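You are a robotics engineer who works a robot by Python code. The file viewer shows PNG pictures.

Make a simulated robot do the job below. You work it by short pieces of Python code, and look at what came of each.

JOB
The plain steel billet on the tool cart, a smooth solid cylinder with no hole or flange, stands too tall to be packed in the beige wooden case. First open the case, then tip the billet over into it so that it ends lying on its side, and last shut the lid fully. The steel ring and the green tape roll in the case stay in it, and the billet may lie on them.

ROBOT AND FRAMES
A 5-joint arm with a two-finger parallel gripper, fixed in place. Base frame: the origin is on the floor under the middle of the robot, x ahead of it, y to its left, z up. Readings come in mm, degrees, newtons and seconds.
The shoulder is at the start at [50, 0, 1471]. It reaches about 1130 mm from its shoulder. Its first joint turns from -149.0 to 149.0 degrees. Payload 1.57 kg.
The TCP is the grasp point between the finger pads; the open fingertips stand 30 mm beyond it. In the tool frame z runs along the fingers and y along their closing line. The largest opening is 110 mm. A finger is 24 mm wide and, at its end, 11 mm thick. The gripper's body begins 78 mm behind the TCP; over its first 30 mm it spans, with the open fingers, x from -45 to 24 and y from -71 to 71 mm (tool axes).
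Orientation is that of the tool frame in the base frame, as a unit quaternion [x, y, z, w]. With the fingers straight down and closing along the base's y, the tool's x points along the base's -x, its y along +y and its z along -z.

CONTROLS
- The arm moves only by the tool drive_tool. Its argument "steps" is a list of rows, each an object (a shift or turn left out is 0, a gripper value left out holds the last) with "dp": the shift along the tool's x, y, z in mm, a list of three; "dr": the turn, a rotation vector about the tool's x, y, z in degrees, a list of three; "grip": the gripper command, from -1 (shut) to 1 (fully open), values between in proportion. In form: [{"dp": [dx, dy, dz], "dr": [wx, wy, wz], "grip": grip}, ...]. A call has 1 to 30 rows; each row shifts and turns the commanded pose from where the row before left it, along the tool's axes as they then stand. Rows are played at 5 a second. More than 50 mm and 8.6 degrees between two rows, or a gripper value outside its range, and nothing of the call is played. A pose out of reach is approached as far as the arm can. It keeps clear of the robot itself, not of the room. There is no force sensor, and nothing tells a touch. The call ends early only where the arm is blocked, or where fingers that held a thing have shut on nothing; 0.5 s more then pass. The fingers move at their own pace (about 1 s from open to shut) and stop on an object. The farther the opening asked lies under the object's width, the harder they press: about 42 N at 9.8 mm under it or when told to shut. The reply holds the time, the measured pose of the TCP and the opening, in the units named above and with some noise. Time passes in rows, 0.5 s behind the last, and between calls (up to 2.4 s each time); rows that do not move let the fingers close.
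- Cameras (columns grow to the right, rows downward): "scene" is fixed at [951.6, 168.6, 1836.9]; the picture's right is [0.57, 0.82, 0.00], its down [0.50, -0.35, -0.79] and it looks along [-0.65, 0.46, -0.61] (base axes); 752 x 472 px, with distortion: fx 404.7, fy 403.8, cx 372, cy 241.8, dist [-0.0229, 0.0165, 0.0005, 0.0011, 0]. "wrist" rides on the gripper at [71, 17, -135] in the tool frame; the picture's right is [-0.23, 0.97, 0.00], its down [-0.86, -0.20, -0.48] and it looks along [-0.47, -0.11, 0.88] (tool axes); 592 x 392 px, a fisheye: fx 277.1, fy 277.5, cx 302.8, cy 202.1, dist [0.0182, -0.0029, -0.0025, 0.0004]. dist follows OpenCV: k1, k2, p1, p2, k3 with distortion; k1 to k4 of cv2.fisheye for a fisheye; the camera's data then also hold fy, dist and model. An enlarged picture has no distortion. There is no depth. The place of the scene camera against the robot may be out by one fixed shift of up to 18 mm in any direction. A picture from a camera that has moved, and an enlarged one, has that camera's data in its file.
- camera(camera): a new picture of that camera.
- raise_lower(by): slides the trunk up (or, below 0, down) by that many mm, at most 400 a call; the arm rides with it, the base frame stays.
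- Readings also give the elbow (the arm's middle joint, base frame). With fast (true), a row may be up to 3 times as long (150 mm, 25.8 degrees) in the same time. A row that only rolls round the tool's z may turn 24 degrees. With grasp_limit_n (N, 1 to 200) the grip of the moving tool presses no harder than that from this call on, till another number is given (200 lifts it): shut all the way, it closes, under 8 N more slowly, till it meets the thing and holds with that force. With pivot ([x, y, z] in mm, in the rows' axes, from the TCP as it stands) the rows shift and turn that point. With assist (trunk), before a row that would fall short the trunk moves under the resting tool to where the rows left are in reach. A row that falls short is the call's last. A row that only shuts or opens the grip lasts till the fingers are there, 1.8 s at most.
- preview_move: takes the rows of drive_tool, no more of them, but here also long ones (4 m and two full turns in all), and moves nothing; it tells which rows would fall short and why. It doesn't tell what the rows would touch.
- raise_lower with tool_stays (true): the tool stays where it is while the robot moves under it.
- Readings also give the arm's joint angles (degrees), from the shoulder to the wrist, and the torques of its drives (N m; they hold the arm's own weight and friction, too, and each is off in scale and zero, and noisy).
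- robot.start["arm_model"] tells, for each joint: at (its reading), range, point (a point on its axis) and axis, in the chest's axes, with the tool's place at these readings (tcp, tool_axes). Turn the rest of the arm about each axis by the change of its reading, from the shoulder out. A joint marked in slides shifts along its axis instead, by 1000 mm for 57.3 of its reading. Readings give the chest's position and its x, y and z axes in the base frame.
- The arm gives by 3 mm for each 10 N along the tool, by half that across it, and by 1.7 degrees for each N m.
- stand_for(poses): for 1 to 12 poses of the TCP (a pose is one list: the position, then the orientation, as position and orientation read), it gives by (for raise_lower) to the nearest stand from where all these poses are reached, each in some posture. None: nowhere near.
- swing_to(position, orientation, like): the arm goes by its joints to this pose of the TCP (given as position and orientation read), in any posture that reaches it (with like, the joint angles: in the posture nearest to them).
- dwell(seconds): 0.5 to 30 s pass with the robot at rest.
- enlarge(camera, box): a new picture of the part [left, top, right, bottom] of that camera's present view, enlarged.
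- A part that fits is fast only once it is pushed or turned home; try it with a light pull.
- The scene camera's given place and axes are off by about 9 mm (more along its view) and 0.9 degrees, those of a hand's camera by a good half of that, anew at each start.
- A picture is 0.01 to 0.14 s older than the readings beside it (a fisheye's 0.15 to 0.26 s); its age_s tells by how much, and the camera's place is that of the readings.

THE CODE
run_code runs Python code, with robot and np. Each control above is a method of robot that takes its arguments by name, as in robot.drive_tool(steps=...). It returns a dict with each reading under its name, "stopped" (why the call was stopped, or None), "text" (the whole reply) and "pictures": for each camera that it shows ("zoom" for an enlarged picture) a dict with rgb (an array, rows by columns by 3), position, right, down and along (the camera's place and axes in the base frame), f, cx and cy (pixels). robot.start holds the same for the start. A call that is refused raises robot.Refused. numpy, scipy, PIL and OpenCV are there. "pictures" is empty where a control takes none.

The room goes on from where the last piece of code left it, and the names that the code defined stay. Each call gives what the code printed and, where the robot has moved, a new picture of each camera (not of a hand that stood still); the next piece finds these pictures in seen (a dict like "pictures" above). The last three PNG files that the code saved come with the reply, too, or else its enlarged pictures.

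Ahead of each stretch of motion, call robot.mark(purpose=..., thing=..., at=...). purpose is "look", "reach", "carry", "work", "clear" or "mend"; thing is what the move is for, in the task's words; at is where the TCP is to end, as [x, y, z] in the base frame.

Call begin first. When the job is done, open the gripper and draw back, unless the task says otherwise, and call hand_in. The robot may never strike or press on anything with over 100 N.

Request:
begin()

```text
The code runs in /workdir/runs/start0.
time_s: 0.0
position: [623.5, 245.1, 1233.0]
orientation: [-0.001, 1.0, 0.001, -0.001]
width: 109.9
joint angles: [-23.2, 0.0, 0.0, 5.9, 0.0, -90.0, 23.2]
joint torques: [-0.11, 0.06, -0.05, 0.24, 0.01, -0.01, 0.0]
elbow: [532.4, 207.2, 1469.7]
trunk travel left (down, up): [-966.0, 4.0]
chest position: [-0.1, -0.6, 1471.2]
chest axes: [[1.0, 0.0, 0.0001], [0.0, 1.0, 0.0], [-0.0001, 0.0, 1.0]]
at 0 s; pictures: scene, wrist
```

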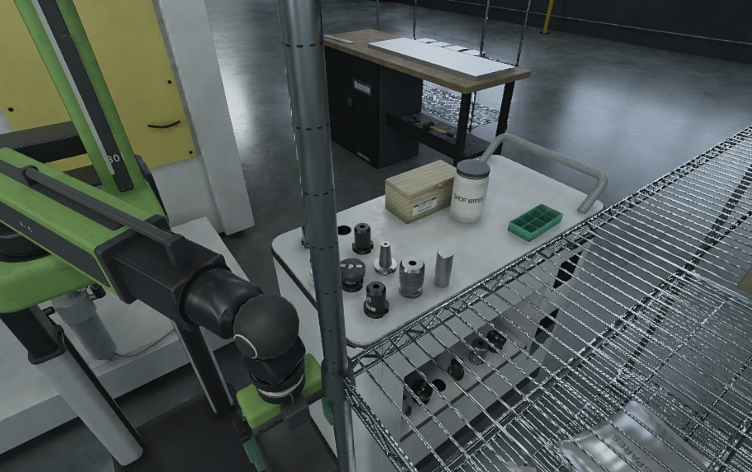

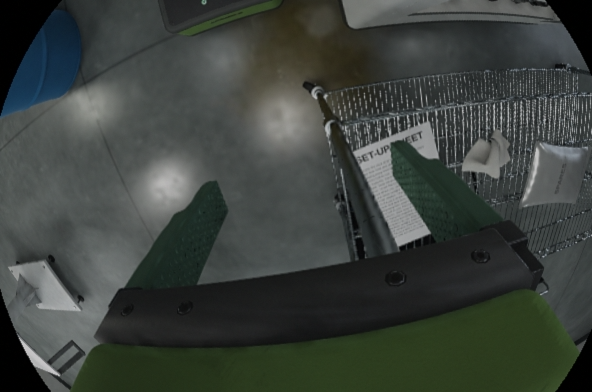

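```python
import pprint
s=robot.start
for k,v in s.items():
    if k=='pictures':
        for c,p in v.items():
            print(c,{kk:(vv if kk!='rgb' else vv.shape) for kk,vv in p.items()})
    else:
        print(k); pprint.pprint(v)
r=robot.enlarge(camera='scene',box=[370,140,520,240])
r2=robot.enlarge(camera='scene',box=[320,200,480,330])
r3=robot.enlarge(camera='scene',box=[260,110,620,370])
```

```text
stopped
None
text
('time_s: 0.0\n'
 'position: [623.5, 245.1, 1233.0]\n'
 'orientation: [-0.001, 1.0, 0.001, -0.001]\n'
 'width: 109.9\n'
 'joint angles: [-23.2, 0.0, 0.0, 5.9, 0.0, -90.0, 23.2]\n'
 'joint torques: [-0.11, 0.06, -0.05, 0.24, 0.01, -0.01, 0.0]\n'
 'elbow: [532.4, 207.2, 1469.7]\n'
 'trunk travel left (down, up): [-966.0, 4.0]\n'
 'chest position: [-0.1, -0.6, 1471.2]\n'
 'chest axes: [[1.0, 0.0, 0.0001], [0.0, 1.0, 0.0], [-0.0001, 0.0, 1.0]]')
time_s
0.0
position
[623.5, 245.1, 1233.0]
orientation
[-0.001, 1.0, 0.001, -0.001]
width
109.9
joint angles
[-23.2, 0.0, 0.0, 5.9, 0.0, -90.0, 23.2]
joint torques
[-0.11, 0.06, -0.05, 0.24, 0.01, -0.01, 0.0]
elbow
[532.4, 207.2, 1469.7]
trunk travel left (down, up)
[-966.0, 4.0]
chest position
[-0.1, -0.6, 1471.2]
chest axes
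[[1.0, 0.0, 0.0001], [0.0, 1.0, 0.0], [-0.0001, 0.0, 1.0]]
scene {'position': array([ 951.6,  168.6, 1836.9]), 'right': array([0.5735, 0.8192, 0.    ]), 'down': array([ 0.4981, -0.3487, -0.794 ]), 'along': array([-0.6504,  0.4553, -0.608 ]), 'f': 404.7, 'cx': 372.0, 'cy': 241.8, 'fy': 403.8, 'dist': array([-0.0229,  0.0165,  0.0005,  0.0011,  0.    ]), 'model': 'radial', 'age_s': 0.092, 'rgb': (472, 752, 3)}
wrist {'position': array([ 552.5,  261. , 1370.7]), 'right': array([ 2.279e-01,  9.737e-01, -6.000e-04]), 'down': array([ 0.8553, -0.1998,  0.4781]), 'along': array([ 0.4654, -0.1094, -0.8782]), 'f': 277.1, 'cx': 302.8, 'cy': 202.1, 'fy': 277.5, 'dist': array([ 0.0182, -0.0029, -0.0025,  0.0004]), 'model': 'fisheye', 'age_s': 0.233, 'rgb': (392, 592, 3)}
arm_model
{'at': [-23.16, 0.0, 0.0, 5.94, 0.0, -90.0, 23.16],
 'axis': [[-0.0001, 0.0, -1.0],
          [0.0, 0.0, 0.0],
          [0.0, 0.0, 0.0],
          [0.9194, 0.3933, -0.0001],
          [0.9194, 0.3933, -0.0001],
          [0.3933, -0.9194, -0.0001],
          [-0.0001, 0.0, -1.0]],
 'point': [[50.1, 0.0, -109.9],
           [50.2, -0.1, 0.1],
           [417.9, 157.3, 0.1],
           [531.7, 205.9, 0.1],
           [531.7, 205.9, 0.1],
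           [623.6, 245.2, 0.1],
           [623.6, 245.2, -64.9]],
 'range': [[-147.0, 147.0],
           [0.0, 0.0],
           [0.0, 0.0],
           [0.0, 22.0],
           [-164.0, 164.0],
           [-115.0, 115.0],
           [-172.0, 172.0]],
 'slides': [False, False, False, True, False, False, False],
 'tcp': [623.6, 245.2, -237.9],
 'tool_axes': [[-1.0, 0.0, 0.0001], [0.0, 1.0, 0.0], [-0.0001, 0.0, -1.0]]}
at 0 s; pictures: 002_zoom.png, 003_zoom.png, 004_zoom.png
```

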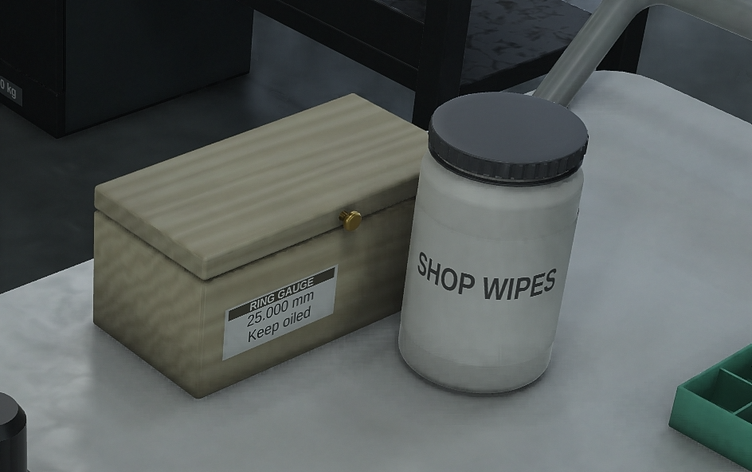

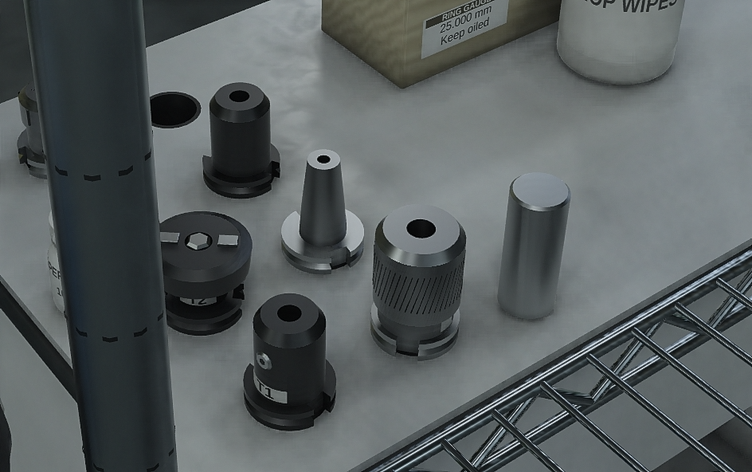

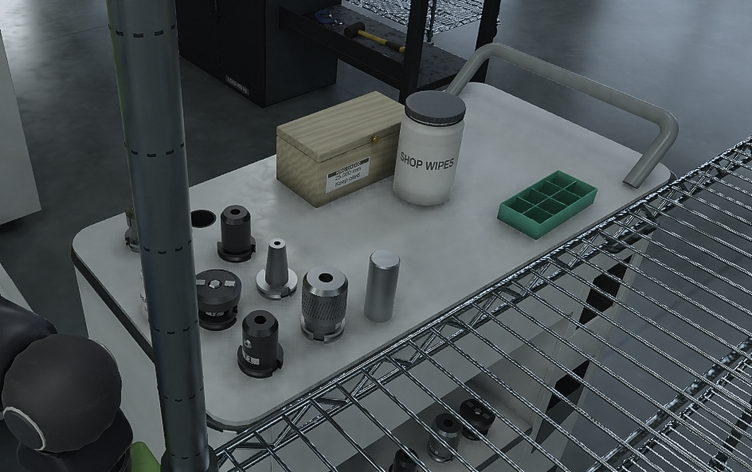

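```python
import cv2
from PIL import Image, ImageDraw
from scipy.spatial.transform import Rotation as Rot
np.set_printoptions(precision=2,suppress=True)
def Kof(p): return np.array([[p['f'],0,p['cx']],[0,p.get('fy',p['f']),p['cy']],[0,0,1.]])
def Rc(p): return np.array([p['right'],p['down'],p['along']],float).T
def ray(p,u,v):
    pt=np.array([[[u,v]]],float); K=Kof(p)
    m=p.get('model'); d=p.get('dist')
    if m=='fisheye': n=cv2.fisheye.undistortPoints(pt,K,np.array(d,float))[0,0]
    elif d is not None: n=cv2.undistortPoints(pt,K,np.array(d,float))[0,0]
    else: n=np.array([(u-K[0,2])/K[0,0],(v-K[1,2])/K[1,1]])
    w=Rc(p)@np.array([n[0],n[1],1.]); return np.array(p['position'],float),w/np.linalg.norm(w)
def proj(p,X):
    X=np.atleast_2d(np.array(X,float)); c=(X-np.array(p['position']))@Rc(p); K=Kof(p)
    m=p.get('model'); d=p.get('dist')
    if m=='fisheye':
        r=np.hypot(c[:,0],c[:,1]); th=np.arctan2(r,c[:,2]); td=th*(1+d[0]*th**2+d[1]*th**4+d[2]*th**6+d[3]*th**8)
        return np.c_[K[0,0]*td*c[:,0]/r+K[0,2],K[1,1]*td*c[:,1]/r+K[1,2]]
    return cv2.projectPoints(c,np.zeros(3),np.zeros(3),K,np.zeros(5) if d is None else np.array(d,float))[0][:,0]
def atz(p,u,v,z):
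    o,w=ray(p,u,v); return o+w*(z-o[2])/w[2]
def tri(*obs):
    A=np.zeros((3,3));b=np.zeros(3);rs=[]
    for p,u,v in obs:
        o,w=ray(p,u,v);M=np.eye(3)-np.outer(w,w);A+=M;b+=M@o;rs.append((o,M))
    X=np.linalg.solve(A,b); return X,[round(float(np.linalg.norm(M@(X-o))),1) for o,M in rs]
S0=s['pictures']['scene'];W0=s['pictures']['wrist']
Zc=r['pictures']['zoom'];Zb=r2['pictures']['zoom'];Za=r3['pictures']['zoom']
print({k:v for k,v in Zc.items() if k!='rgb'})
Zw=robot.enlarge(camera='wrist',box=[300,0,592,190])['pictures']['zoom']
print({k:v for k,v in Zw.items() if k!='rgb'})
Zs=robot.enlarge(camera='scene',box=[200,250,552,471])['pictures']['zoom']
print('pole foot',atz(W0,307,85,0))
print(robot.preview_move(steps=[{'dp':[0,0,100]}])['text'])
print(robot.preview_move(steps=[{'dp':[0,0,20]}]*10)['text'])
```

```text
{'position': array([ 951.6,  168.6, 1836.9]), 'right': array([0.57, 0.82, 0.  ]), 'down': array([ 0.5 , -0.35, -0.79]), 'along': array([-0.65,  0.46, -0.61]), 'f': 1898.0, 'cx': 32.6, 'cy': 480.1, 'age_s': 0.092}
{'position': array([ 552.5,  261. , 1370.7]), 'right': array([ 0.23,  0.97, -0.  ]), 'down': array([ 0.86, -0.2 ,  0.48]), 'along': array([ 0.47, -0.11, -0.88]), 'f': 274.5, 'cx': 3.1, 'cy': 588.5, 'age_s': 0.233}
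pole foot [660.93 255.53   0.  ]
would fall short: row 1 (row 1: the arm can't take that pose from this posture; short by 99.0 mm and 0.0 degrees; the last pose is in reach with the trunk moved by -100.0 mm; with assist the robot looks for a place from which the rows are in reach)
would fall short: row 1, 2, 3, 4, 5, 6, 7, 8, 9, 10 (row 1: the arm can't take that pose from this posture; short by 20.0 mm and 0.0 degrees; the last pose is in reach with the trunk moved by -200.0 mm; with assist the robot looks for a place from which the rows are in reach)
at 0 s; pictures: scene, wrist, 005_zoom.png, 006_zoom.png
```

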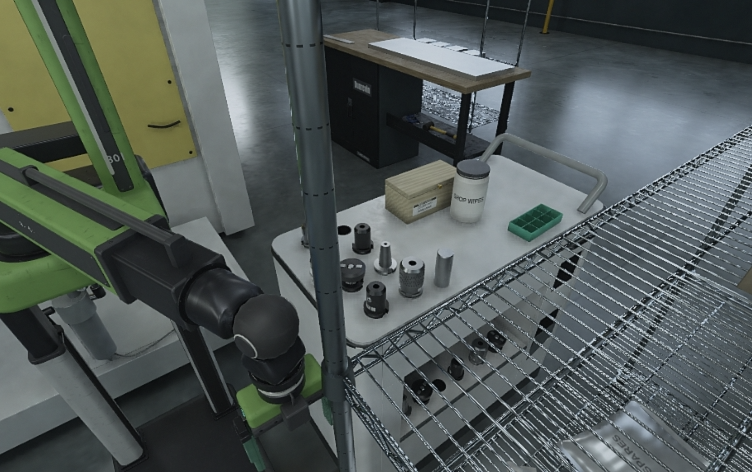

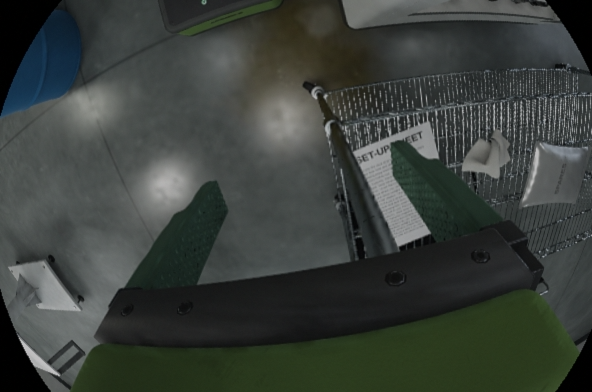

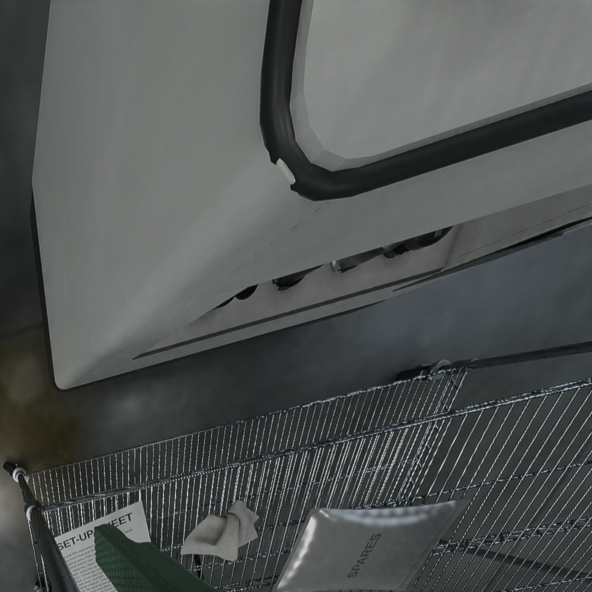

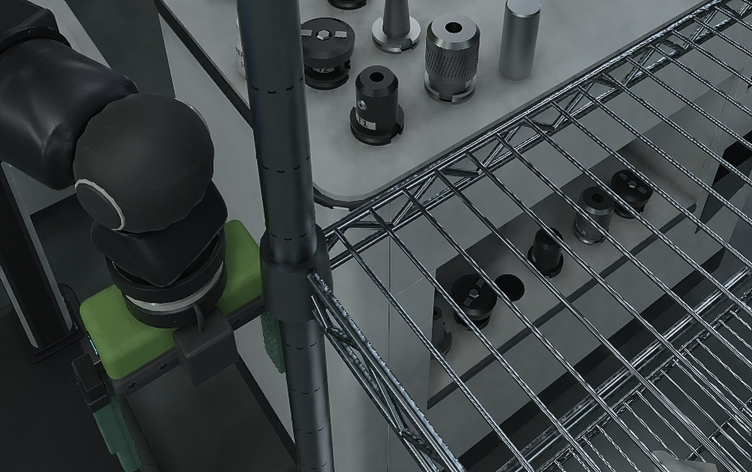

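```python
print(tri((Zw,286,172),(Zs,342,211)))
print(tri((Zw,316,162),(Zs,342,200)))
print('pole',atz(Zw,22,478,100),atz(Zw,18,473,50),atz(Zw,10,467,0))
for z in (1600,1550,1500,1450):print(z,atz(S0,337,385,z))
# pole as vertical line: intersect bearings
def bear(obs):
    A=np.zeros((2,2));b=np.zeros(2)
    for p,u,v in obs:
        o,w=ray(p,u,v);w=w[:2]/np.linalg.norm(w[:2]);M=np.eye(2)-np.outer(w,w);A+=M;b+=M@o[:2]
    return np.linalg.solve(A,b)
print(bear([(S0,324,250),(W0,380,250)]),bear([(S0,303,50),(W0,380,250)]))
for z in (900,950,1000,1050):
    print(z,'billet',atz(Zb,526,303,z),'case',atz(Zc,94,322,z),atz(Zc,198,398,z),'jar',atz(Zc,475,355,z))
print(proj(S0,[[623.6,245.2,1471],[623.5,245.1-60,1203],[623.5,245.1+60,1203]]))
Zk=robot.enlarge(camera='scene',box=[380,150,480,230])['pictures']['zoom']
Zt=robot.enlarge(camera='scene',box=[320,310,400,370])['pictures']['zoom']
```

```text
(array([ 438.33,  492.48, 1055.66]), [3.8, 3.8])
(array([ 450.28,  485.1 , 1090.52]), [2.4, 2.4])
pole [714.84 306.18 100.  ] [696.74 294.67  50.  ] [668.91 265.42   0.  ]
1600 [ 812.39  237.84 1600.  ]
1550 [ 783.01  252.45 1550.  ]
1500 [ 753.63  267.06 1500.  ]
1450 [ 724.25  281.68 1450.  ]
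[704.32 291.13] [701.47 290.56]
900 billet [272.47 928.61 900.  ] case [-212.63 1051.88  900.  ] [ -64.21 1053.43  900.  ] jar [  25.   1296.98  900.  ]
950 billet [308.71 888.05 950.  ] case [-150.5  1004.74  950.  ] [ -10.   1006.21  950.  ] jar [  74.45 1236.76  950.  ]
1000 billet [ 344.95  847.49 1000.  ] case [ -88.37  957.6  1000.  ] [  44.22  958.99 1000.  ] jar [ 123.9  1176.54 1000.  ]
1050 billet [ 381.2   806.93 1050.  ] case [ -26.23  910.46 1050.  ] [  98.43  911.77 1050.  ] jar [ 173.35 1116.32 1050.  ]
[[264.57 327.75]
 [256.35 462.97]
 [325.53 419.72]]
at 0 s; pictures: 010_zoom.png, 011_zoom.png
```

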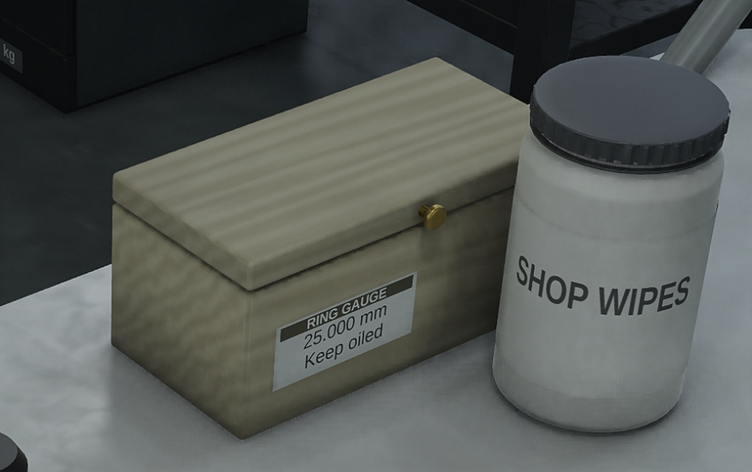

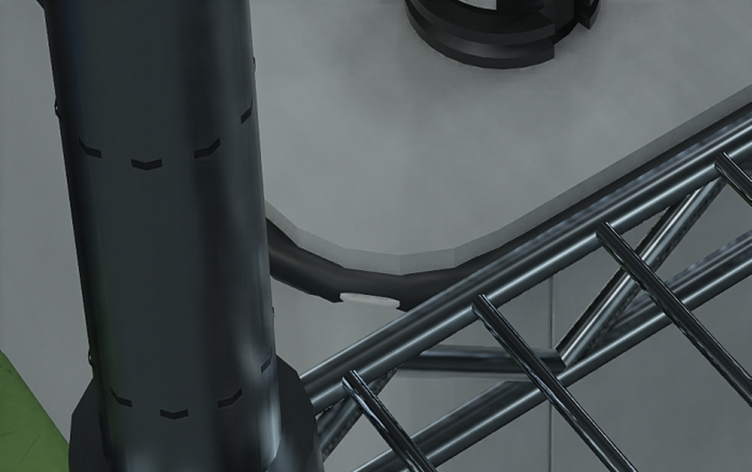

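```python
from scipy.optimize import least_squares
LT=238.0
def E(ax,a): return Rot.from_euler(ax,a,degrees=True).as_matrix()
def fk(psi,rad,q5,q6,q7,H):
    R=E('z',psi)@E('x',q5)@E('y',90-q6)@E('z',q7)
    W=np.array([50+rad*np.cos(np.radians(psi)),rad*np.sin(np.radians(psi)),H])
    return W+LT*R[:,2],R
def ik(P,R):
    W=P-LT*R[:,2]; psi=np.degrees(np.arctan2(W[1],W[0]-50)); rad=np.hypot(W[0]-50,W[1])
    M=E('z',psi).T@R; z=M[:,2]
    q6=-np.degrees(np.arccos(z[0])); q5=np.degrees(np.arctan2(z[1],-z[2]))
    N=(E('x',q5)@E('y',90-q6)).T@M; q7=np.degrees(np.arctan2(N[1,0],N[0,0]))
    return np.array([psi,rad,q5,q6,q7,W[2]])
def pose(r): return np.array(r['position'],float),Rot.from_quat(r['orientation']).as_matrix()
def rows(start,poses,grips=None):
    P,R=start;out=[]
    for i,(P2,R2) in enumerate(poses):
        d={'dp':[float(x) for x in R.T@(P2-P)],'dr':[float(x) for x in Rot.from_matrix(R.T@R2).as_rotvec(degrees=True)]}
        if grips is not None and grips[i] is not None: d['grip']=float(grips[i])
        out.append(d);P,R=P2,R2
    return out
def rmax(rw): return len(rw),max(np.linalg.norm(x['dp']) for x in rw),max(np.linalg.norm(x['dr']) for x in rw)
print(ik(*pose(s)))
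print(tri((Zw,286,172),(Zt,370,300)))
def boxpts(x,z0):
    x0,y0,a,w,l,h,hl=x; R=E('z',a);o=np.array([x0,y0,z0])
    f=lambda *v:o+R@np.array(v)
    return [f(0,0,0),f(w,0,0),f(0,0,h),f(w,0,h),f(0,0,hl),f(w,0,hl),f(0,l,hl)]
px=np.array([(111,345),(242,440),(112,201),(249,292),(112,173),(249,262),(437,56)])
for z0 in (1050,1070,1090):
    f=least_squares(lambda x:(proj(Zk,boxpts(x,z0))-px).ravel(),[0,900,0,120,220,80,100]);print(z0,f.x,np.abs(f.fun).max())
    b=atz(Zb,526,303,z0);o,w=ray(Zb,540,189);t=np.linalg.norm((b-o)[:2])/np.linalg.norm(w[:2]);print(' billet',b,o+t*w, 60/Zb['f']*(t*w@Zb['along']))
for d in (3,6,10):print(robot.preview_move(steps=[{'dp':[0,0,d]}])['text'])
print(robot.preview_move(steps=[{'dp':[0,0,3]}]*10))
```

```text
[  23.08  623.93    0.15  -90.06   22.97 1471.  ]
(array([ 438.44,  491.16, 1059.31]), [2.3, 2.3])
1050 [-25.42 907.57   0.96 124.44 257.9   99.74 118.65] 2.195690821792482
 billet [ 381.2   806.93 1050.  ] [ 379.98  805.84 1163.84] 43.926097969523504
1070 [ -0.59 888.79   0.96 121.28 251.35  97.2  115.64] 2.195690617938965
 billet [ 395.69  790.7  1070.  ] [ 394.51  789.64 1180.94] 42.809663912603355
1090 [ 24.25 870.     0.96 118.12 244.79  94.67 112.62] 2.195690805406997
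 billet [ 410.19  774.48 1090.  ] [ 409.04  773.45 1198.05] 41.6932298556832
every row is in reach
would fall short: row 1 (row 1: the arm can't take that pose from this posture; short by 6.0 mm and 0.0 degrees; no clear posture reaches the last pose from here; with assist the robot looks for a place from which the rows are in reach)
would fall short: row 1 (row 1: the arm can't take that pose from this posture; short by 10.0 mm and 0.0 degrees; no clear posture reaches the last pose from here; with assist the robot looks for a place from which the rows are in reach)
{'stopped': None, 'text': "would fall short: row 3, 5, 9 (row 3: the arm can't take that pose from this posture; short by 3.0 mm and 0.0 degrees; no clear posture reaches the last pose from here; with assist the robot looks for a place from which the rows are in reach)", 'would fall short': "row 3, 5, 9 (row 3: the arm can't take that pose from this posture; short by 3.0 mm and 0.0 degrees; no clear posture reaches the last pose from here; with assist the robot looks for a place from which the rows are in reach)", 'pictures': {}}
at 0 s; pictures: scene, wrist
```

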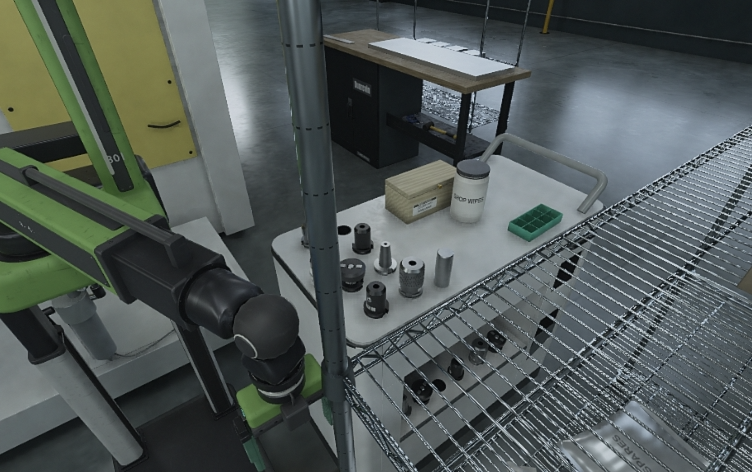

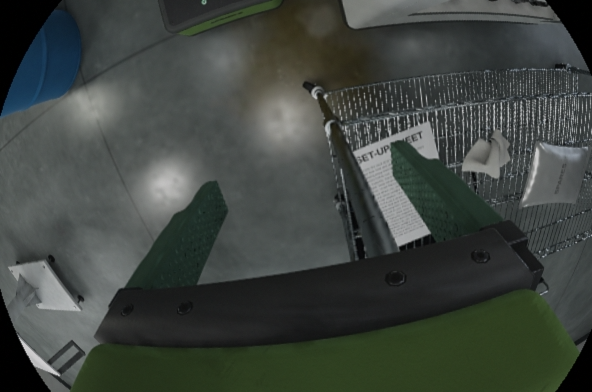

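```python
from scipy.interpolate import PchipInterpolator
def jpath(keys,ts,n,ease=True):
    f=PchipInterpolator(ts,np.array(keys,float));u=np.arange(1,n+1)/n
    if ease:u=0.5*u+0.5*(3*u**2-2*u**3)
    return f(u)
q0=ik(*pose(s));H=q0[5]
Q=jpath([q0,[28,585,0,-89,16,H],[40,590,0,-77,-8,H],[53,630,0,-64,-36,H]],[0,.28,.64,1],14)
ps=[fk(*q) for q in Q];rw=rows(pose(s),ps);print(rmax(rw))
body=np.array([[x,y,z] for x in(-50,30) for y in(-80,80) for z in(-80,-130)]+[[0,66,30],[0,-66,30]])
print([round(float((P+body@R.T)[:,0].max())) for P,R in ps])
print([round(float(np.linalg.norm((P+body@R.T)[:,:2]-[703,291],axis=1).min())) for P,R in ps])
print(robot.preview_move(steps=rw)['text'])
```

```text
(14, np.float64(39.634007770786575), np.float64(10.746025690690082))
[665, 654, 644, 636, 634, 634, 633, 627, 616, 604, 590, 580, 572, 563]
[55, 70, 91, 114, 97, 76, 72, 101, 142, 164, 192, 222, 250, 274]
every row is in reach
at 0 s; pictures: scene, wrist
```

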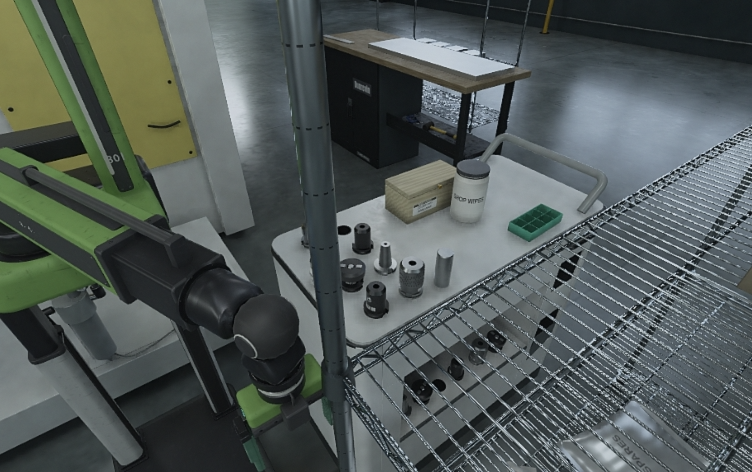

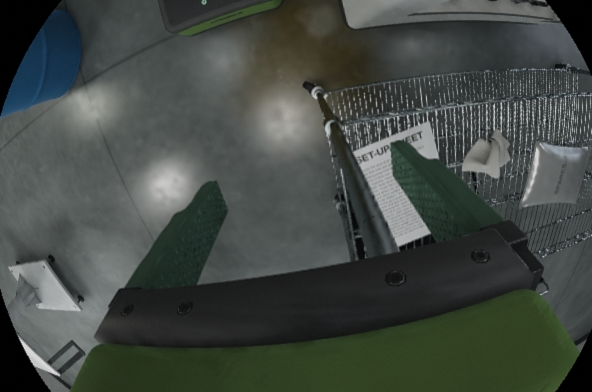

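```python
Q=jpath([q0,[28,585,0,-89,16,H],[40,590,0,-77,-8,H],[53,630,0,-64,-36,H]],[0,.28,.64,1],18)
ps=[fk(*q) for q in Q];rw=rows(pose(s),ps);print(rmax(rw))
robot.mark(purpose='reach',thing='lid of the wooden case',at=[float(x) for x in ps[-1][0]])
last=robot.drive_tool(steps=rw);print(last['text']);print(ik(*pose(last)),ps[-1][0])
cmd=ps[-1]
W1=robot.camera(camera='wrist')['pictures']['wrist'];S1=robot.camera(camera='scene')['pictures']['scene'];L1=last
```

```text
(18, np.float64(30.87217190522376), np.float64(8.391988191922199))
time_s: 2.1
position: [562.1, 316.6, 1234.2]
orientation: [-0.193, 0.981, 0.008, 0.032]
width: 109.9
joint angles: [-32.0, 0.0, 0.0, 3.8, -0.4, -86.2, 9.7]
joint torques: [-0.48, 0.05, -0.05, 0.14, 0.09, 0.16, -0.03]
elbow: [463.8, 256.0, 1468.8]
out of reach, approached as far as the arm can: row 8 (row 8: the arm can't take that pose from this posture; short by 9.0 mm and 2.0 degrees)
joints allow a turn about the tool's z of: [160.0, -180.0]
trunk travel left (down, up): [-966.0, 4.0]
chest position: [-0.2, -0.8, 1471.2]
chest axes: [[1.0, 0.0, 0.0001], [0.0, 1.0, 0.0], [-0.0001, 0.0, 1.0]]
[  31.9   586.48   -0.44  -86.25    9.66 1471.68] [ 491.93  586.46 1257.09]
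at 2 s; pictures: scene, wrist
```

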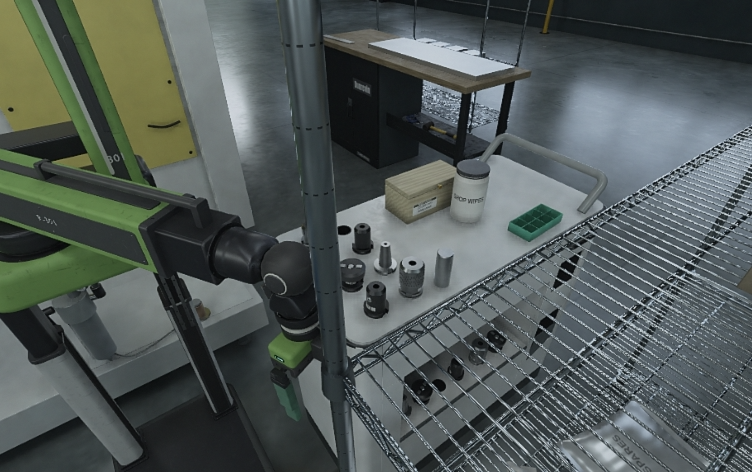

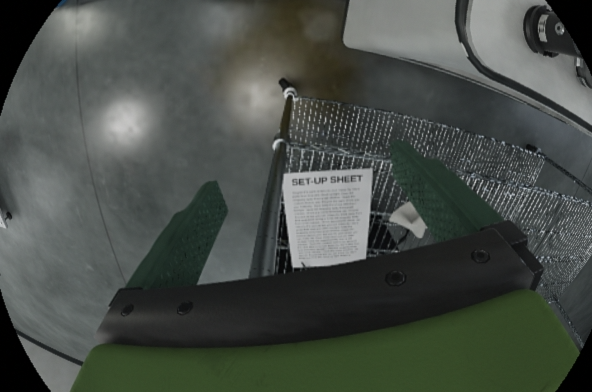

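```python
print(Q[4:10]);print([p[0] for p in ps[5:9]])
print(last.keys())
rw2=rows(pose(last),ps[7:]);print(rmax(rw2));print(robot.preview_move(steps=rw2)['text'])
for x in rw[:9]:print(np.array(x['dp']),np.array(x['dr']))
```

```text
[[  26.97  586.56    0.01  -89.29   17.63 1471.  ]
 [  28.38  585.01    0.    -88.86   15.38 1471.  ]
 [  30.21  585.31    0.    -87.58   12.1  1471.  ]
 [  32.43  585.99    0.    -85.39    7.72 1471.  ]
 [  34.91  587.03    0.    -82.63    2.64 1471.  ]
 [  37.46  588.37    0.    -79.72   -2.7  1471.  ]]
[array([ 568.86,  280.37, 1233.05]), array([ 564.5 ,  299.56, 1233.21]), array([ 560.74,  324.55, 1233.77]), array([ 556.44,  353.43, 1234.97])]
dict_keys(['stopped', 'text', 'time_s', 'position', 'orientation', 'width', 'joint angles', 'joint torques', 'elbow', 'out of reach, approached as far as the arm can', "joints allow a turn about the tool's z of", 'trunk travel left (down, up)', 'chest position', 'chest axes', 'pictures'])
(11, np.float64(30.87217190522376), np.float64(8.391988191922199))
every row is in reach
[7.59 1.06 0.02] [ 0.02 -0.02 -0.68]
[9.46 2.3  0.02] [ 0.   -0.07 -1.18]
[10.56  4.2   0.01] [-0.02 -0.14 -1.8 ]
[10.4   6.8  -0.01] [-0.05 -0.22 -2.46]
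[ 8.46 10.07 -0.04] [-0.09 -0.3  -3.1 ]
[ 4.33 13.92 -0.03] [-0.14 -0.41 -3.67]
[-0.07 19.68 -0.06] [-0.36 -1.22 -5.1 ]
[-4.21 24.93 -0.16] [-0.51 -2.14 -6.6 ]
[-8.23 28.04 -0.24] [-0.51 -2.73 -7.55]
at 2 s; pictures: scene, wrist
```

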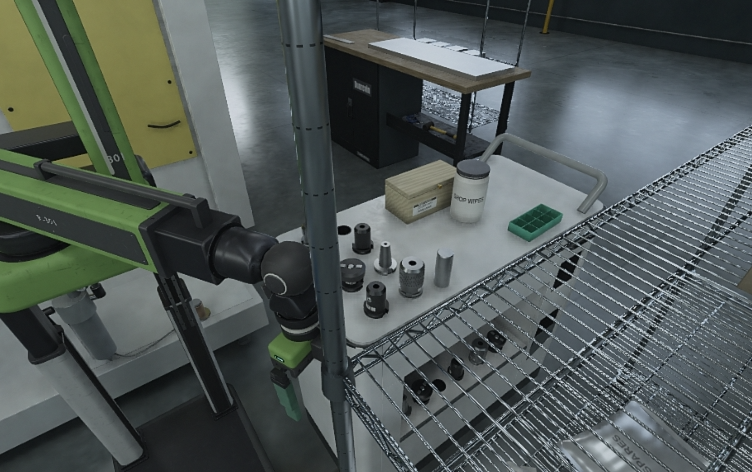

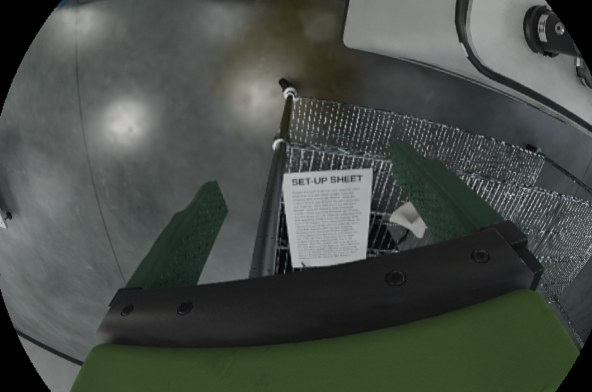

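```python
def qof(r):
    j=r['joint angles'];return np.array([-j[0],623.7+(j[3]-5.94)*1000/57.3,j[4],j[5],j[6],r['chest position'][2]])
qa=qof(last);Pa,Ra=fk(*qa);print(qa,Pa)
for dz in (-4,-2,-1,-.5,-.3,-.1,0,.1,.3,.5,1,2,4):
    t=robot.preview_move(steps=rows((Pa,Ra),[(Pa+[-10,30,dz],Ra)]))['text'];print(dz,t[:140])
print()
for dz in (-1,-.5,.5,1):
    t=robot.preview_move(steps=rows((Pa,Ra),[(Pa+np.array([-5,15,dz])*k,Ra) for k in range(1,15)]))['text'];print(dz,t[:160])
```

```text
[  32.    586.35   -0.4   -86.2     9.7  1471.2 ] [ 561.51  317.67 1233.73]
-4 would fall short: row 1 (row 1: the arm can't take that pose from this posture; short by 11.0 mm and 0.0 degrees; no clear posture reaches t
-2 every row is in reach
-1 every row is in reach
-0.5 every row is in reach
-0.3 every row is in reach
-0.1 every row is in reach
0 every row is in reach
0.1 every row is in reach
0.3 every row is in reach
0.5 every row is in reach
1 every row is in reach
2 would fall short: row 1 (row 1: the arm can't take that pose from this posture; short by 11.0 mm and 0.0 degrees; no clear posture reaches t
4 would fall short: row 1 (row 1: the arm can't take that pose from this posture; short by 22.0 mm and 0.0 degrees; no clear posture reaches t

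-1 would fall short: row 5, 9 (row 5: the arm can't take that pose from this posture; short by 15.0 mm and 0.0 degrees; no clear posture reaches the last pose from
-0.5 would fall short: row 12 (row 12: the arm can't take that pose from this posture; short by 9.0 mm and 0.0 degrees; no clear posture reaches the last pose from h
0.5 would fall short: row 2, 7, 11, 14 (row 2: the arm can't take that pose from this posture; short by 8.0 mm and 0.0 degrees; no clear posture reaches the last po
1 would fall short: row 2, 5, 7, 10, 12, 14 (row 2: the arm can't take that pose from this posture; short by 16.0 mm and 0.0 degrees; no clear posture reaches the
at 2 s; pictures: scene, wrist
```

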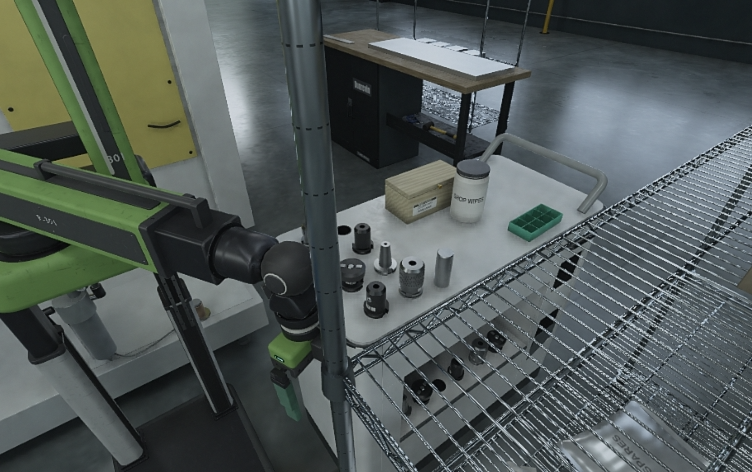

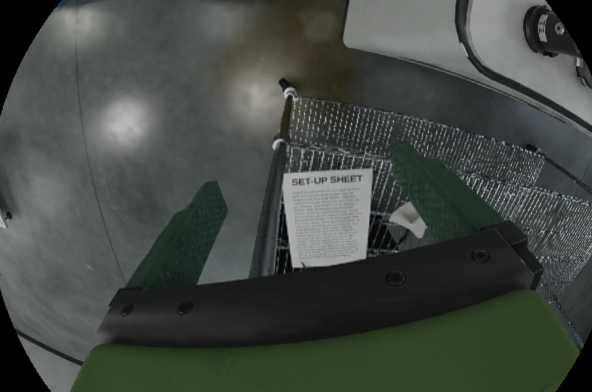

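```python
import time
def ok(rw): return robot.preview_move(steps=rw)['text'].startswith('every')
def window(st,d,c=0):
    P,R=st;f=lambda dz:ok(rows(st,[(P+[d[0],d[1],dz],R)]))
    c0=None
    for k in (0,1.5,-1.5,3,-3,4.5,-4.5):
        if f(c+k):c0=c+k;break
    if c0 is None:return None
    res=[]
    for sg in(-1,1):
        a,b=c0,c0+sg*6
        for _ in range(6):
            m=(a+b)/2
            if f(m):a=m
            else:b=m
        res.append((a+b)/2)
    return res
t=time.time()
for d in ([0,12],[0,100],[0,250],[250,0],[0,-250],[0,-500],[-300,300]):print(d,window((Pa,Ra),d))
print(time.time()-t)
```

```text
[0, 12] [-3.609375, 1.359375]
[0, 100] [-4.265625, 0.140625]
[0, 250] [-3.515625, 0.046875]
[250, 0] [-2.859375, 0.609375]
[0, -250] None
[0, -500] None
[-300, 300] [-4.734375, -0.515625]
13.192593574523926
at 2 s; pictures: scene, wrist
```

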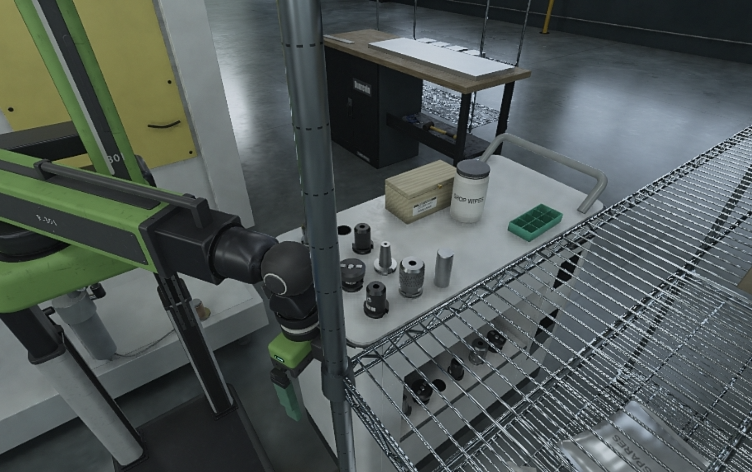

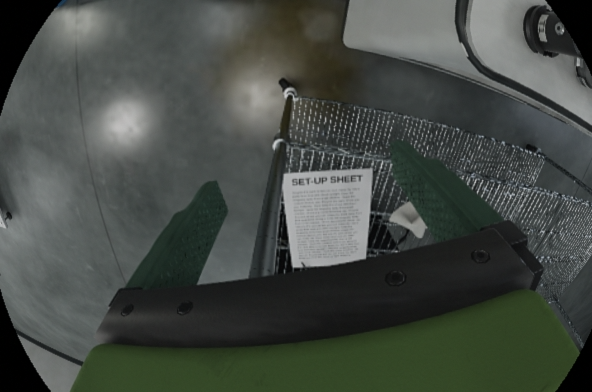

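```python
def shifted(ps,a,b):
    d=np.array([np.linalg.norm(p[0]-ps[0][0]) for p in ps]);d=d/max(d[-1],1e-6)
    return [(P+[0,0,a+b*k],R) for (P,R),k in zip(ps,d)]
def win(st,ps,b,c=0):
    f=lambda a:ok(rows(st,shifted(ps,a,b)))
    c0=next((c+k for k in (0,-1,1,-2,2,-3,3) if f(c+k)),None)
    if c0 is None:return None
    res=[]
    for sg in(-1,1):
        x,y=c0,c0+sg*5
        for _ in range(4):
            m=(x+y)/2
            if f(m):x=m
            else:y=m
        res.append((x+y)/2)
    return res
def tune(st,ps,bs=(0,-1,1)):
    best=None
    for b in bs:
        w=win(st,ps,b);print('b',b,w)
        if w and (best is None or w[1]-w[0]>best[0]+.2):best=(w[1]-w[0],(w[0]+w[1])/2,b)
    return shifted(ps,best[1],best[2])
qa[2]=-0.2;st=fk(*qa);H=qa[5]
Q=jpath([qa,[40,590,0,-77,-8,H],[53,630,0,-64,-36,H]],[0,.42,1],12)
ps=tune(st,[fk(*q) for q in Q]);rw=rows(st,ps);print(rmax(rw))
last=robot.drive_tool(steps=rw);print(last['text']);print(ik(*pose(last)),ps[-1][0])
cmd=ps[-1]
W2=robot.camera(camera='wrist')['pictures']['wrist'];S2=robot.camera(camera='scene')['pictures']['scene'];L2=last
```

```text
b 0 [-3.28125, 0.78125]
b -1 [-3.28125, 0.78125]
b 1 [-3.65625, -0.53125]
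(12, np.float64(30.251800072532898), np.float64(7.329133041145839))
time_s: 5.2
position: [493.5, 586.0, 1257.1]
orientation: [-0.684, 0.694, 0.033, 0.222]
width: 109.9
joint angles: [-52.8, 0.0, 0.0, 6.3, 0.4, -64.0, -36.5]
joint torques: [0.28, 0.05, -0.04, 0.1, 0.1, 0.7, -0.04]
elbow: [368.8, 421.2, 1469.5]
joints allow a turn about the tool's z of: [200.0, -130.0]
trunk travel left (down, up): [-966.0, 4.0]
chest position: [-0.2, -0.7, 1471.3]
chest axes: [[1.0, 0.0, 0.0001], [0.0, 1.0, 0.0], [-0.0001, 0.0, 1.0]]
[  52.85  630.79    0.09  -64.06  -36.33 1471.12] [ 491.93  586.46 1256.04]
at 5 s; pictures: scene, wrist
```

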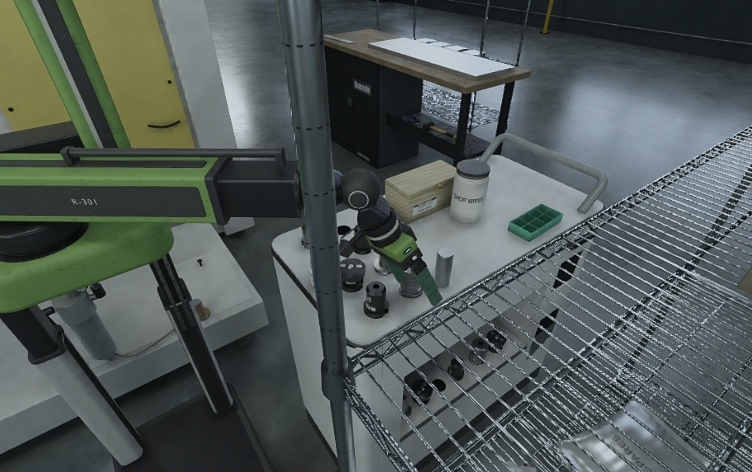

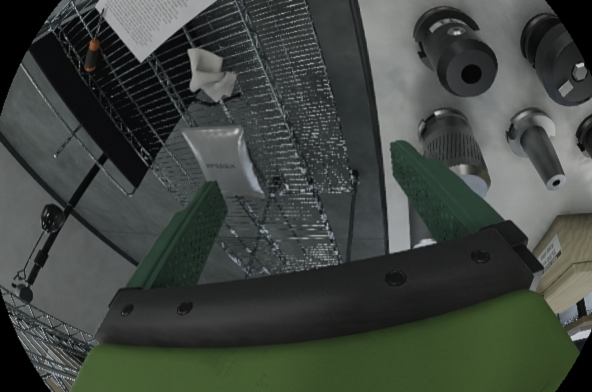

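```python
print(tri((W2,472,73),(Zb,289,313)));print(tri((W2,556,182),(Zb,323,159)));print(tri((W2,566,87),(Zb,198,239)))
Z2a=robot.enlarge(camera='wrist',box=[390,0,592,200])['pictures']['zoom']
Z2b=robot.enlarge(camera='wrist',box=[490,190,592,320])['pictures']['zoom']
Z2s=robot.enlarge(camera='scene',box=[280,160,480,320])['pictures']['zoom']
```

```text
(array([ 379.06,  573.44, 1160.62]), [7.2, 7.2])
(array([ 228.33,  721.48, 1132.32]), [0.5, 0.5])
(array([ 337.1 ,  540.66, 1217.8 ]), [2.1, 2.1])
at 5 s; pictures: 157_zoom.png, 158_zoom.png, 159_zoom.png
```

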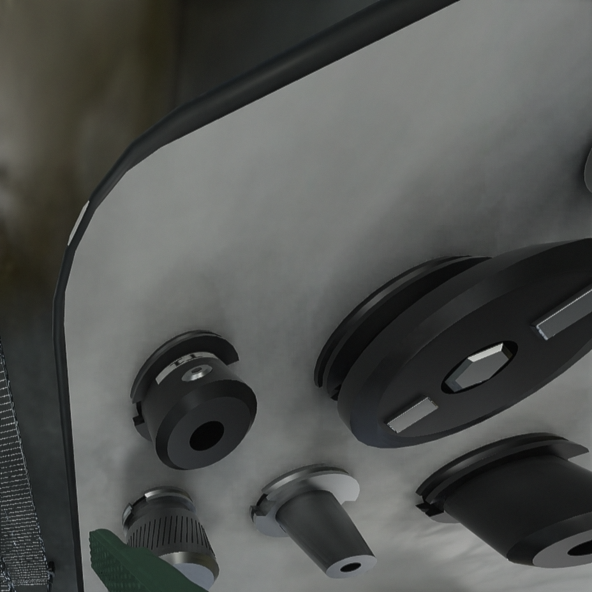

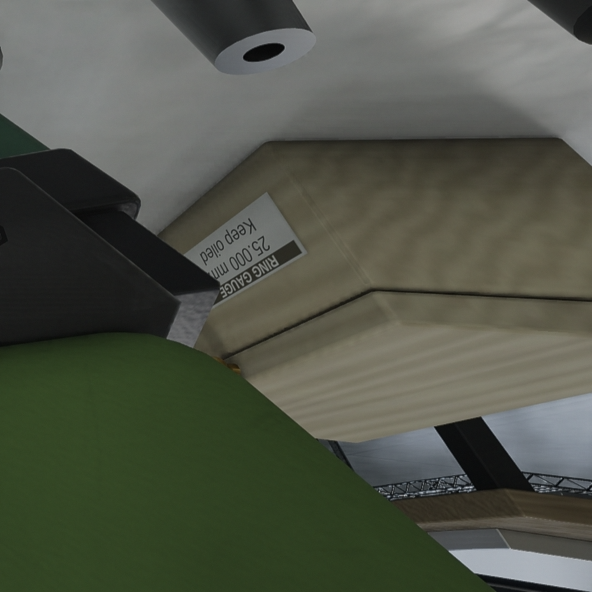

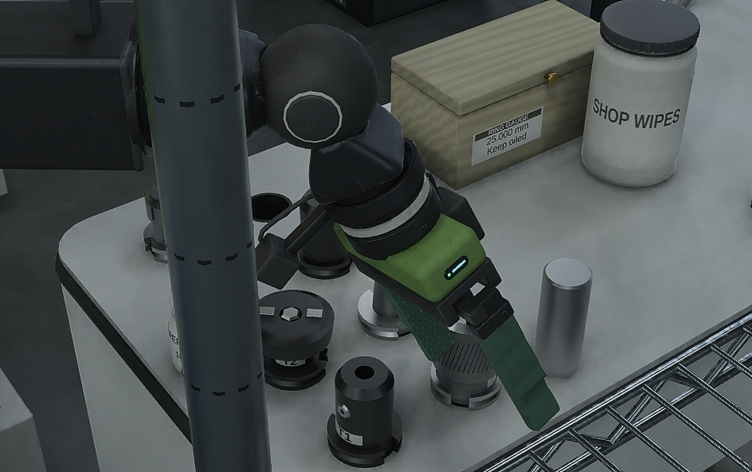

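```python
def isscene(p): return abs(p['position'][2]-1836.9)<1
RCT=pose(s)[1].T@Rc(W0)  # camera axes in tool
def corr(p,x):
    q=dict(p);R=Rc(p);c=x[:6] if isscene(p) else x[6:12]
    q['position']=np.array(p['position'])+R@c[:3];R2=R@Rot.from_rotvec(c[3:],degrees=True).as_matrix()
    q['right'],q['down'],q['along']=R2.T;return q
OBS={'corner':[(Zw,286,172),(Zt,370,300),(Z2a,78,224)],
'T1':[(Z2a,206,437),(Zb,289,313)],'cone':[(Z2b,264,52),(Zb,323,159)],'mill':[(Z2a,482,366),(Zb,198,239)],
'fnb':[(Z2b,266,141),(Zk,242,440)],'fns':[(Z2b,372,290),(Zk,249,292)],'bnb':[(Z2b,561,138),(Zk,111,345)],
'lab_bl':[(Z2b,267,192),(Zk,273,391)],'lab_tl':[(Z2b,306,253),(Zk,276,329)]}
def tp(r,v):P,R=pose(r);return P+R@np.array(v,float)
KNOWN=[(Z2s,322,85,tp(L2,[0,0,-238])),(Zs,143,162,tp(s,[0,0,-238])),(Z2s,544,420,tp(L2,[0,-62,30]))]
def ang(p,u,v,X):
    o,w=ray(p,u,v);d=X-o;return np.degrees(np.cross(w,d/np.linalg.norm(d)))
PT={}
def ba():
    global CX
    names=list(OBS)
    x0=np.r_[np.zeros(12),np.concatenate([PT.get(n,tri(*OBS[n])[0]) for n in names])]
    sg=np.array([8,8,12,.6,.6,.6,3,3,4,.35,.35,.35])
    def f(x):
        e=[x[:12]/sg]
        for i,n in enumerate(names):
            for p,u,v in OBS[n]:e.append(ang(corr(p,x),u,v,x[12+3*i:15+3*i])/(.05 if isscene(p) else .15))
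        for p,u,v,X in KNOWN:e.append(ang(corr(p,x),u,v,X)/.2)
        return np.concatenate(e)
    R=least_squares(f,x0);CX=R.x[:12];sd=np.sqrt(np.diag(np.linalg.inv(R.jac.T@R.jac)))
    print('cam',CX,'cost',R.cost,'max',np.abs(R.fun).max())
    for i,n in enumerate(names):PT[n]=R.x[12+3*i:15+3*i];print(n,PT[n],sd[12+3*i:15+3*i])
ba()
```

```text
cam [-2.48  4.05 11.01 -0.11 -0.25  0.25 -1.26  1.3   5.11 -0.34 -0.08 -0.07] cost 3.253371939389284 max 1.277744406701213
corner [ 448.59  475.7  1073.47] [0.89 1.72 3.79]
T1 [ 385.34  567.86 1167.47] [2.03 2.6  4.01]
cone [ 276.19  675.55 1175.75] [5.91 5.64 6.06]
mill [ 286.71  560.6  1164.5 ] [12.59  7.53 14.18]
fnb [ 152.43  853.74 1093.98] [9.29 9.49 8.54]
fns [ 151.88  853.51 1186.15] [7.29 7.55 5.7 ]
bnb [  41.01  848.51 1097.79] [14.37 11.8  10.54]
lab_bl [ 152.86  873.12 1118.26] [8.45 8.96 7.48]
lab_tl [ 154.6   871.07 1158.7 ] [7.62 8.13 6.31]
at 5 s; pictures: none, as the robot has not moved
```

```python
def here(r=None):
    r=r or last;a=ik(*pose(r));b=qof(r);q=(a+b)/2;q[5]=b[5];return q
qa=here();st=fk(*qa);H=qa[5]
Q=jpath([qa,[60,670,0,-58,-52,H],[69,735,0,-56,-70,H]],[0,.48,1],10)
ps=tune(st,[fk(*q) for q in Q],bs=(0,));rw=rows(st,ps,np.linspace(.85,-.35,10));print(rmax(rw))
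robot.mark(purpose='reach',thing='lid of the wooden case',at=[float(x) for x in ps[-1][0]])
last=robot.drive_tool(steps=rw);print(last['text']);print(ik(*pose(last)),ps[-1][0])
W3=robot.camera(camera='wrist')['pictures']['wrist'];S3=robot.camera(camera='scene')['pictures']['scene'];L3=last
```

```text
b 0 [-2.34375, 1.40625]
(10, np.float64(33.1335521373979), np.float64(6.058241369244427))
time_s: 7.8
position: [359.3, 810.7, 1274.0]
orientation: [0.895, -0.336, 0.005, -0.293]
width: 36.0
joint angles: [-69.2, 0.0, 0.0, 12.3, -0.5, -55.9, -69.5]
joint torques: [0.01, 0.05, -0.05, 0.04, 0.06, 0.87, -0.04]
elbow: [277.8, 591.4, 1470.6]
joints allow a turn about the tool's z of: [240.0, -100.0]
trunk travel left (down, up): [-966.0, 4.0]
chest position: [-0.2, -0.6, 1471.3]
chest axes: [[1.0, 0.0, 0.0001], [0.0, 1.0, 0.0], [-0.0001, 0.0, 1.0]]
[  69.24  734.33   -0.54  -55.92  -69.44 1471.12] [ 361.09  810.43 1273.52]
at 8 s; pictures: scene, wrist
```

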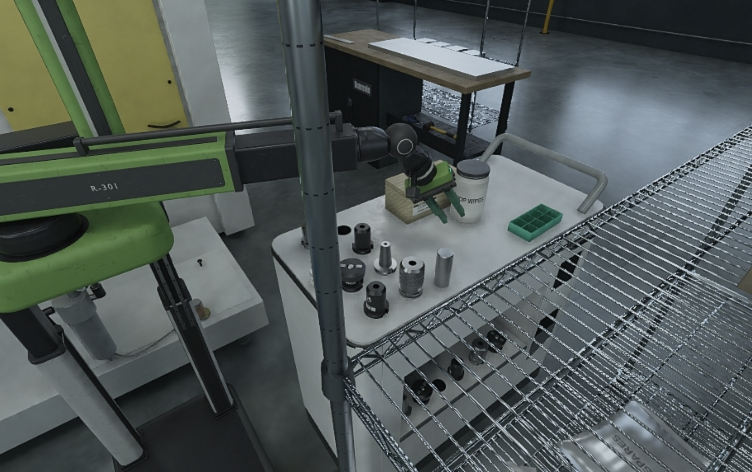

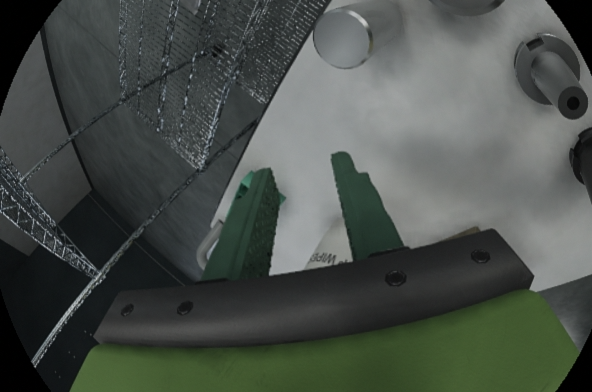

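```python
Z3a=robot.enlarge(camera='wrist',box=[300,0,420,80])['pictures']['zoom']
Z3b=robot.enlarge(camera='wrist',box=[200,130,420,290])['pictures']['zoom']
Z3s=robot.enlarge(camera='scene',box=[370,110,500,235])['pictures']['zoom']
```

```text
at 8 s; pictures: 173_zoom.png, 174_zoom.png, 175_zoom.png
```

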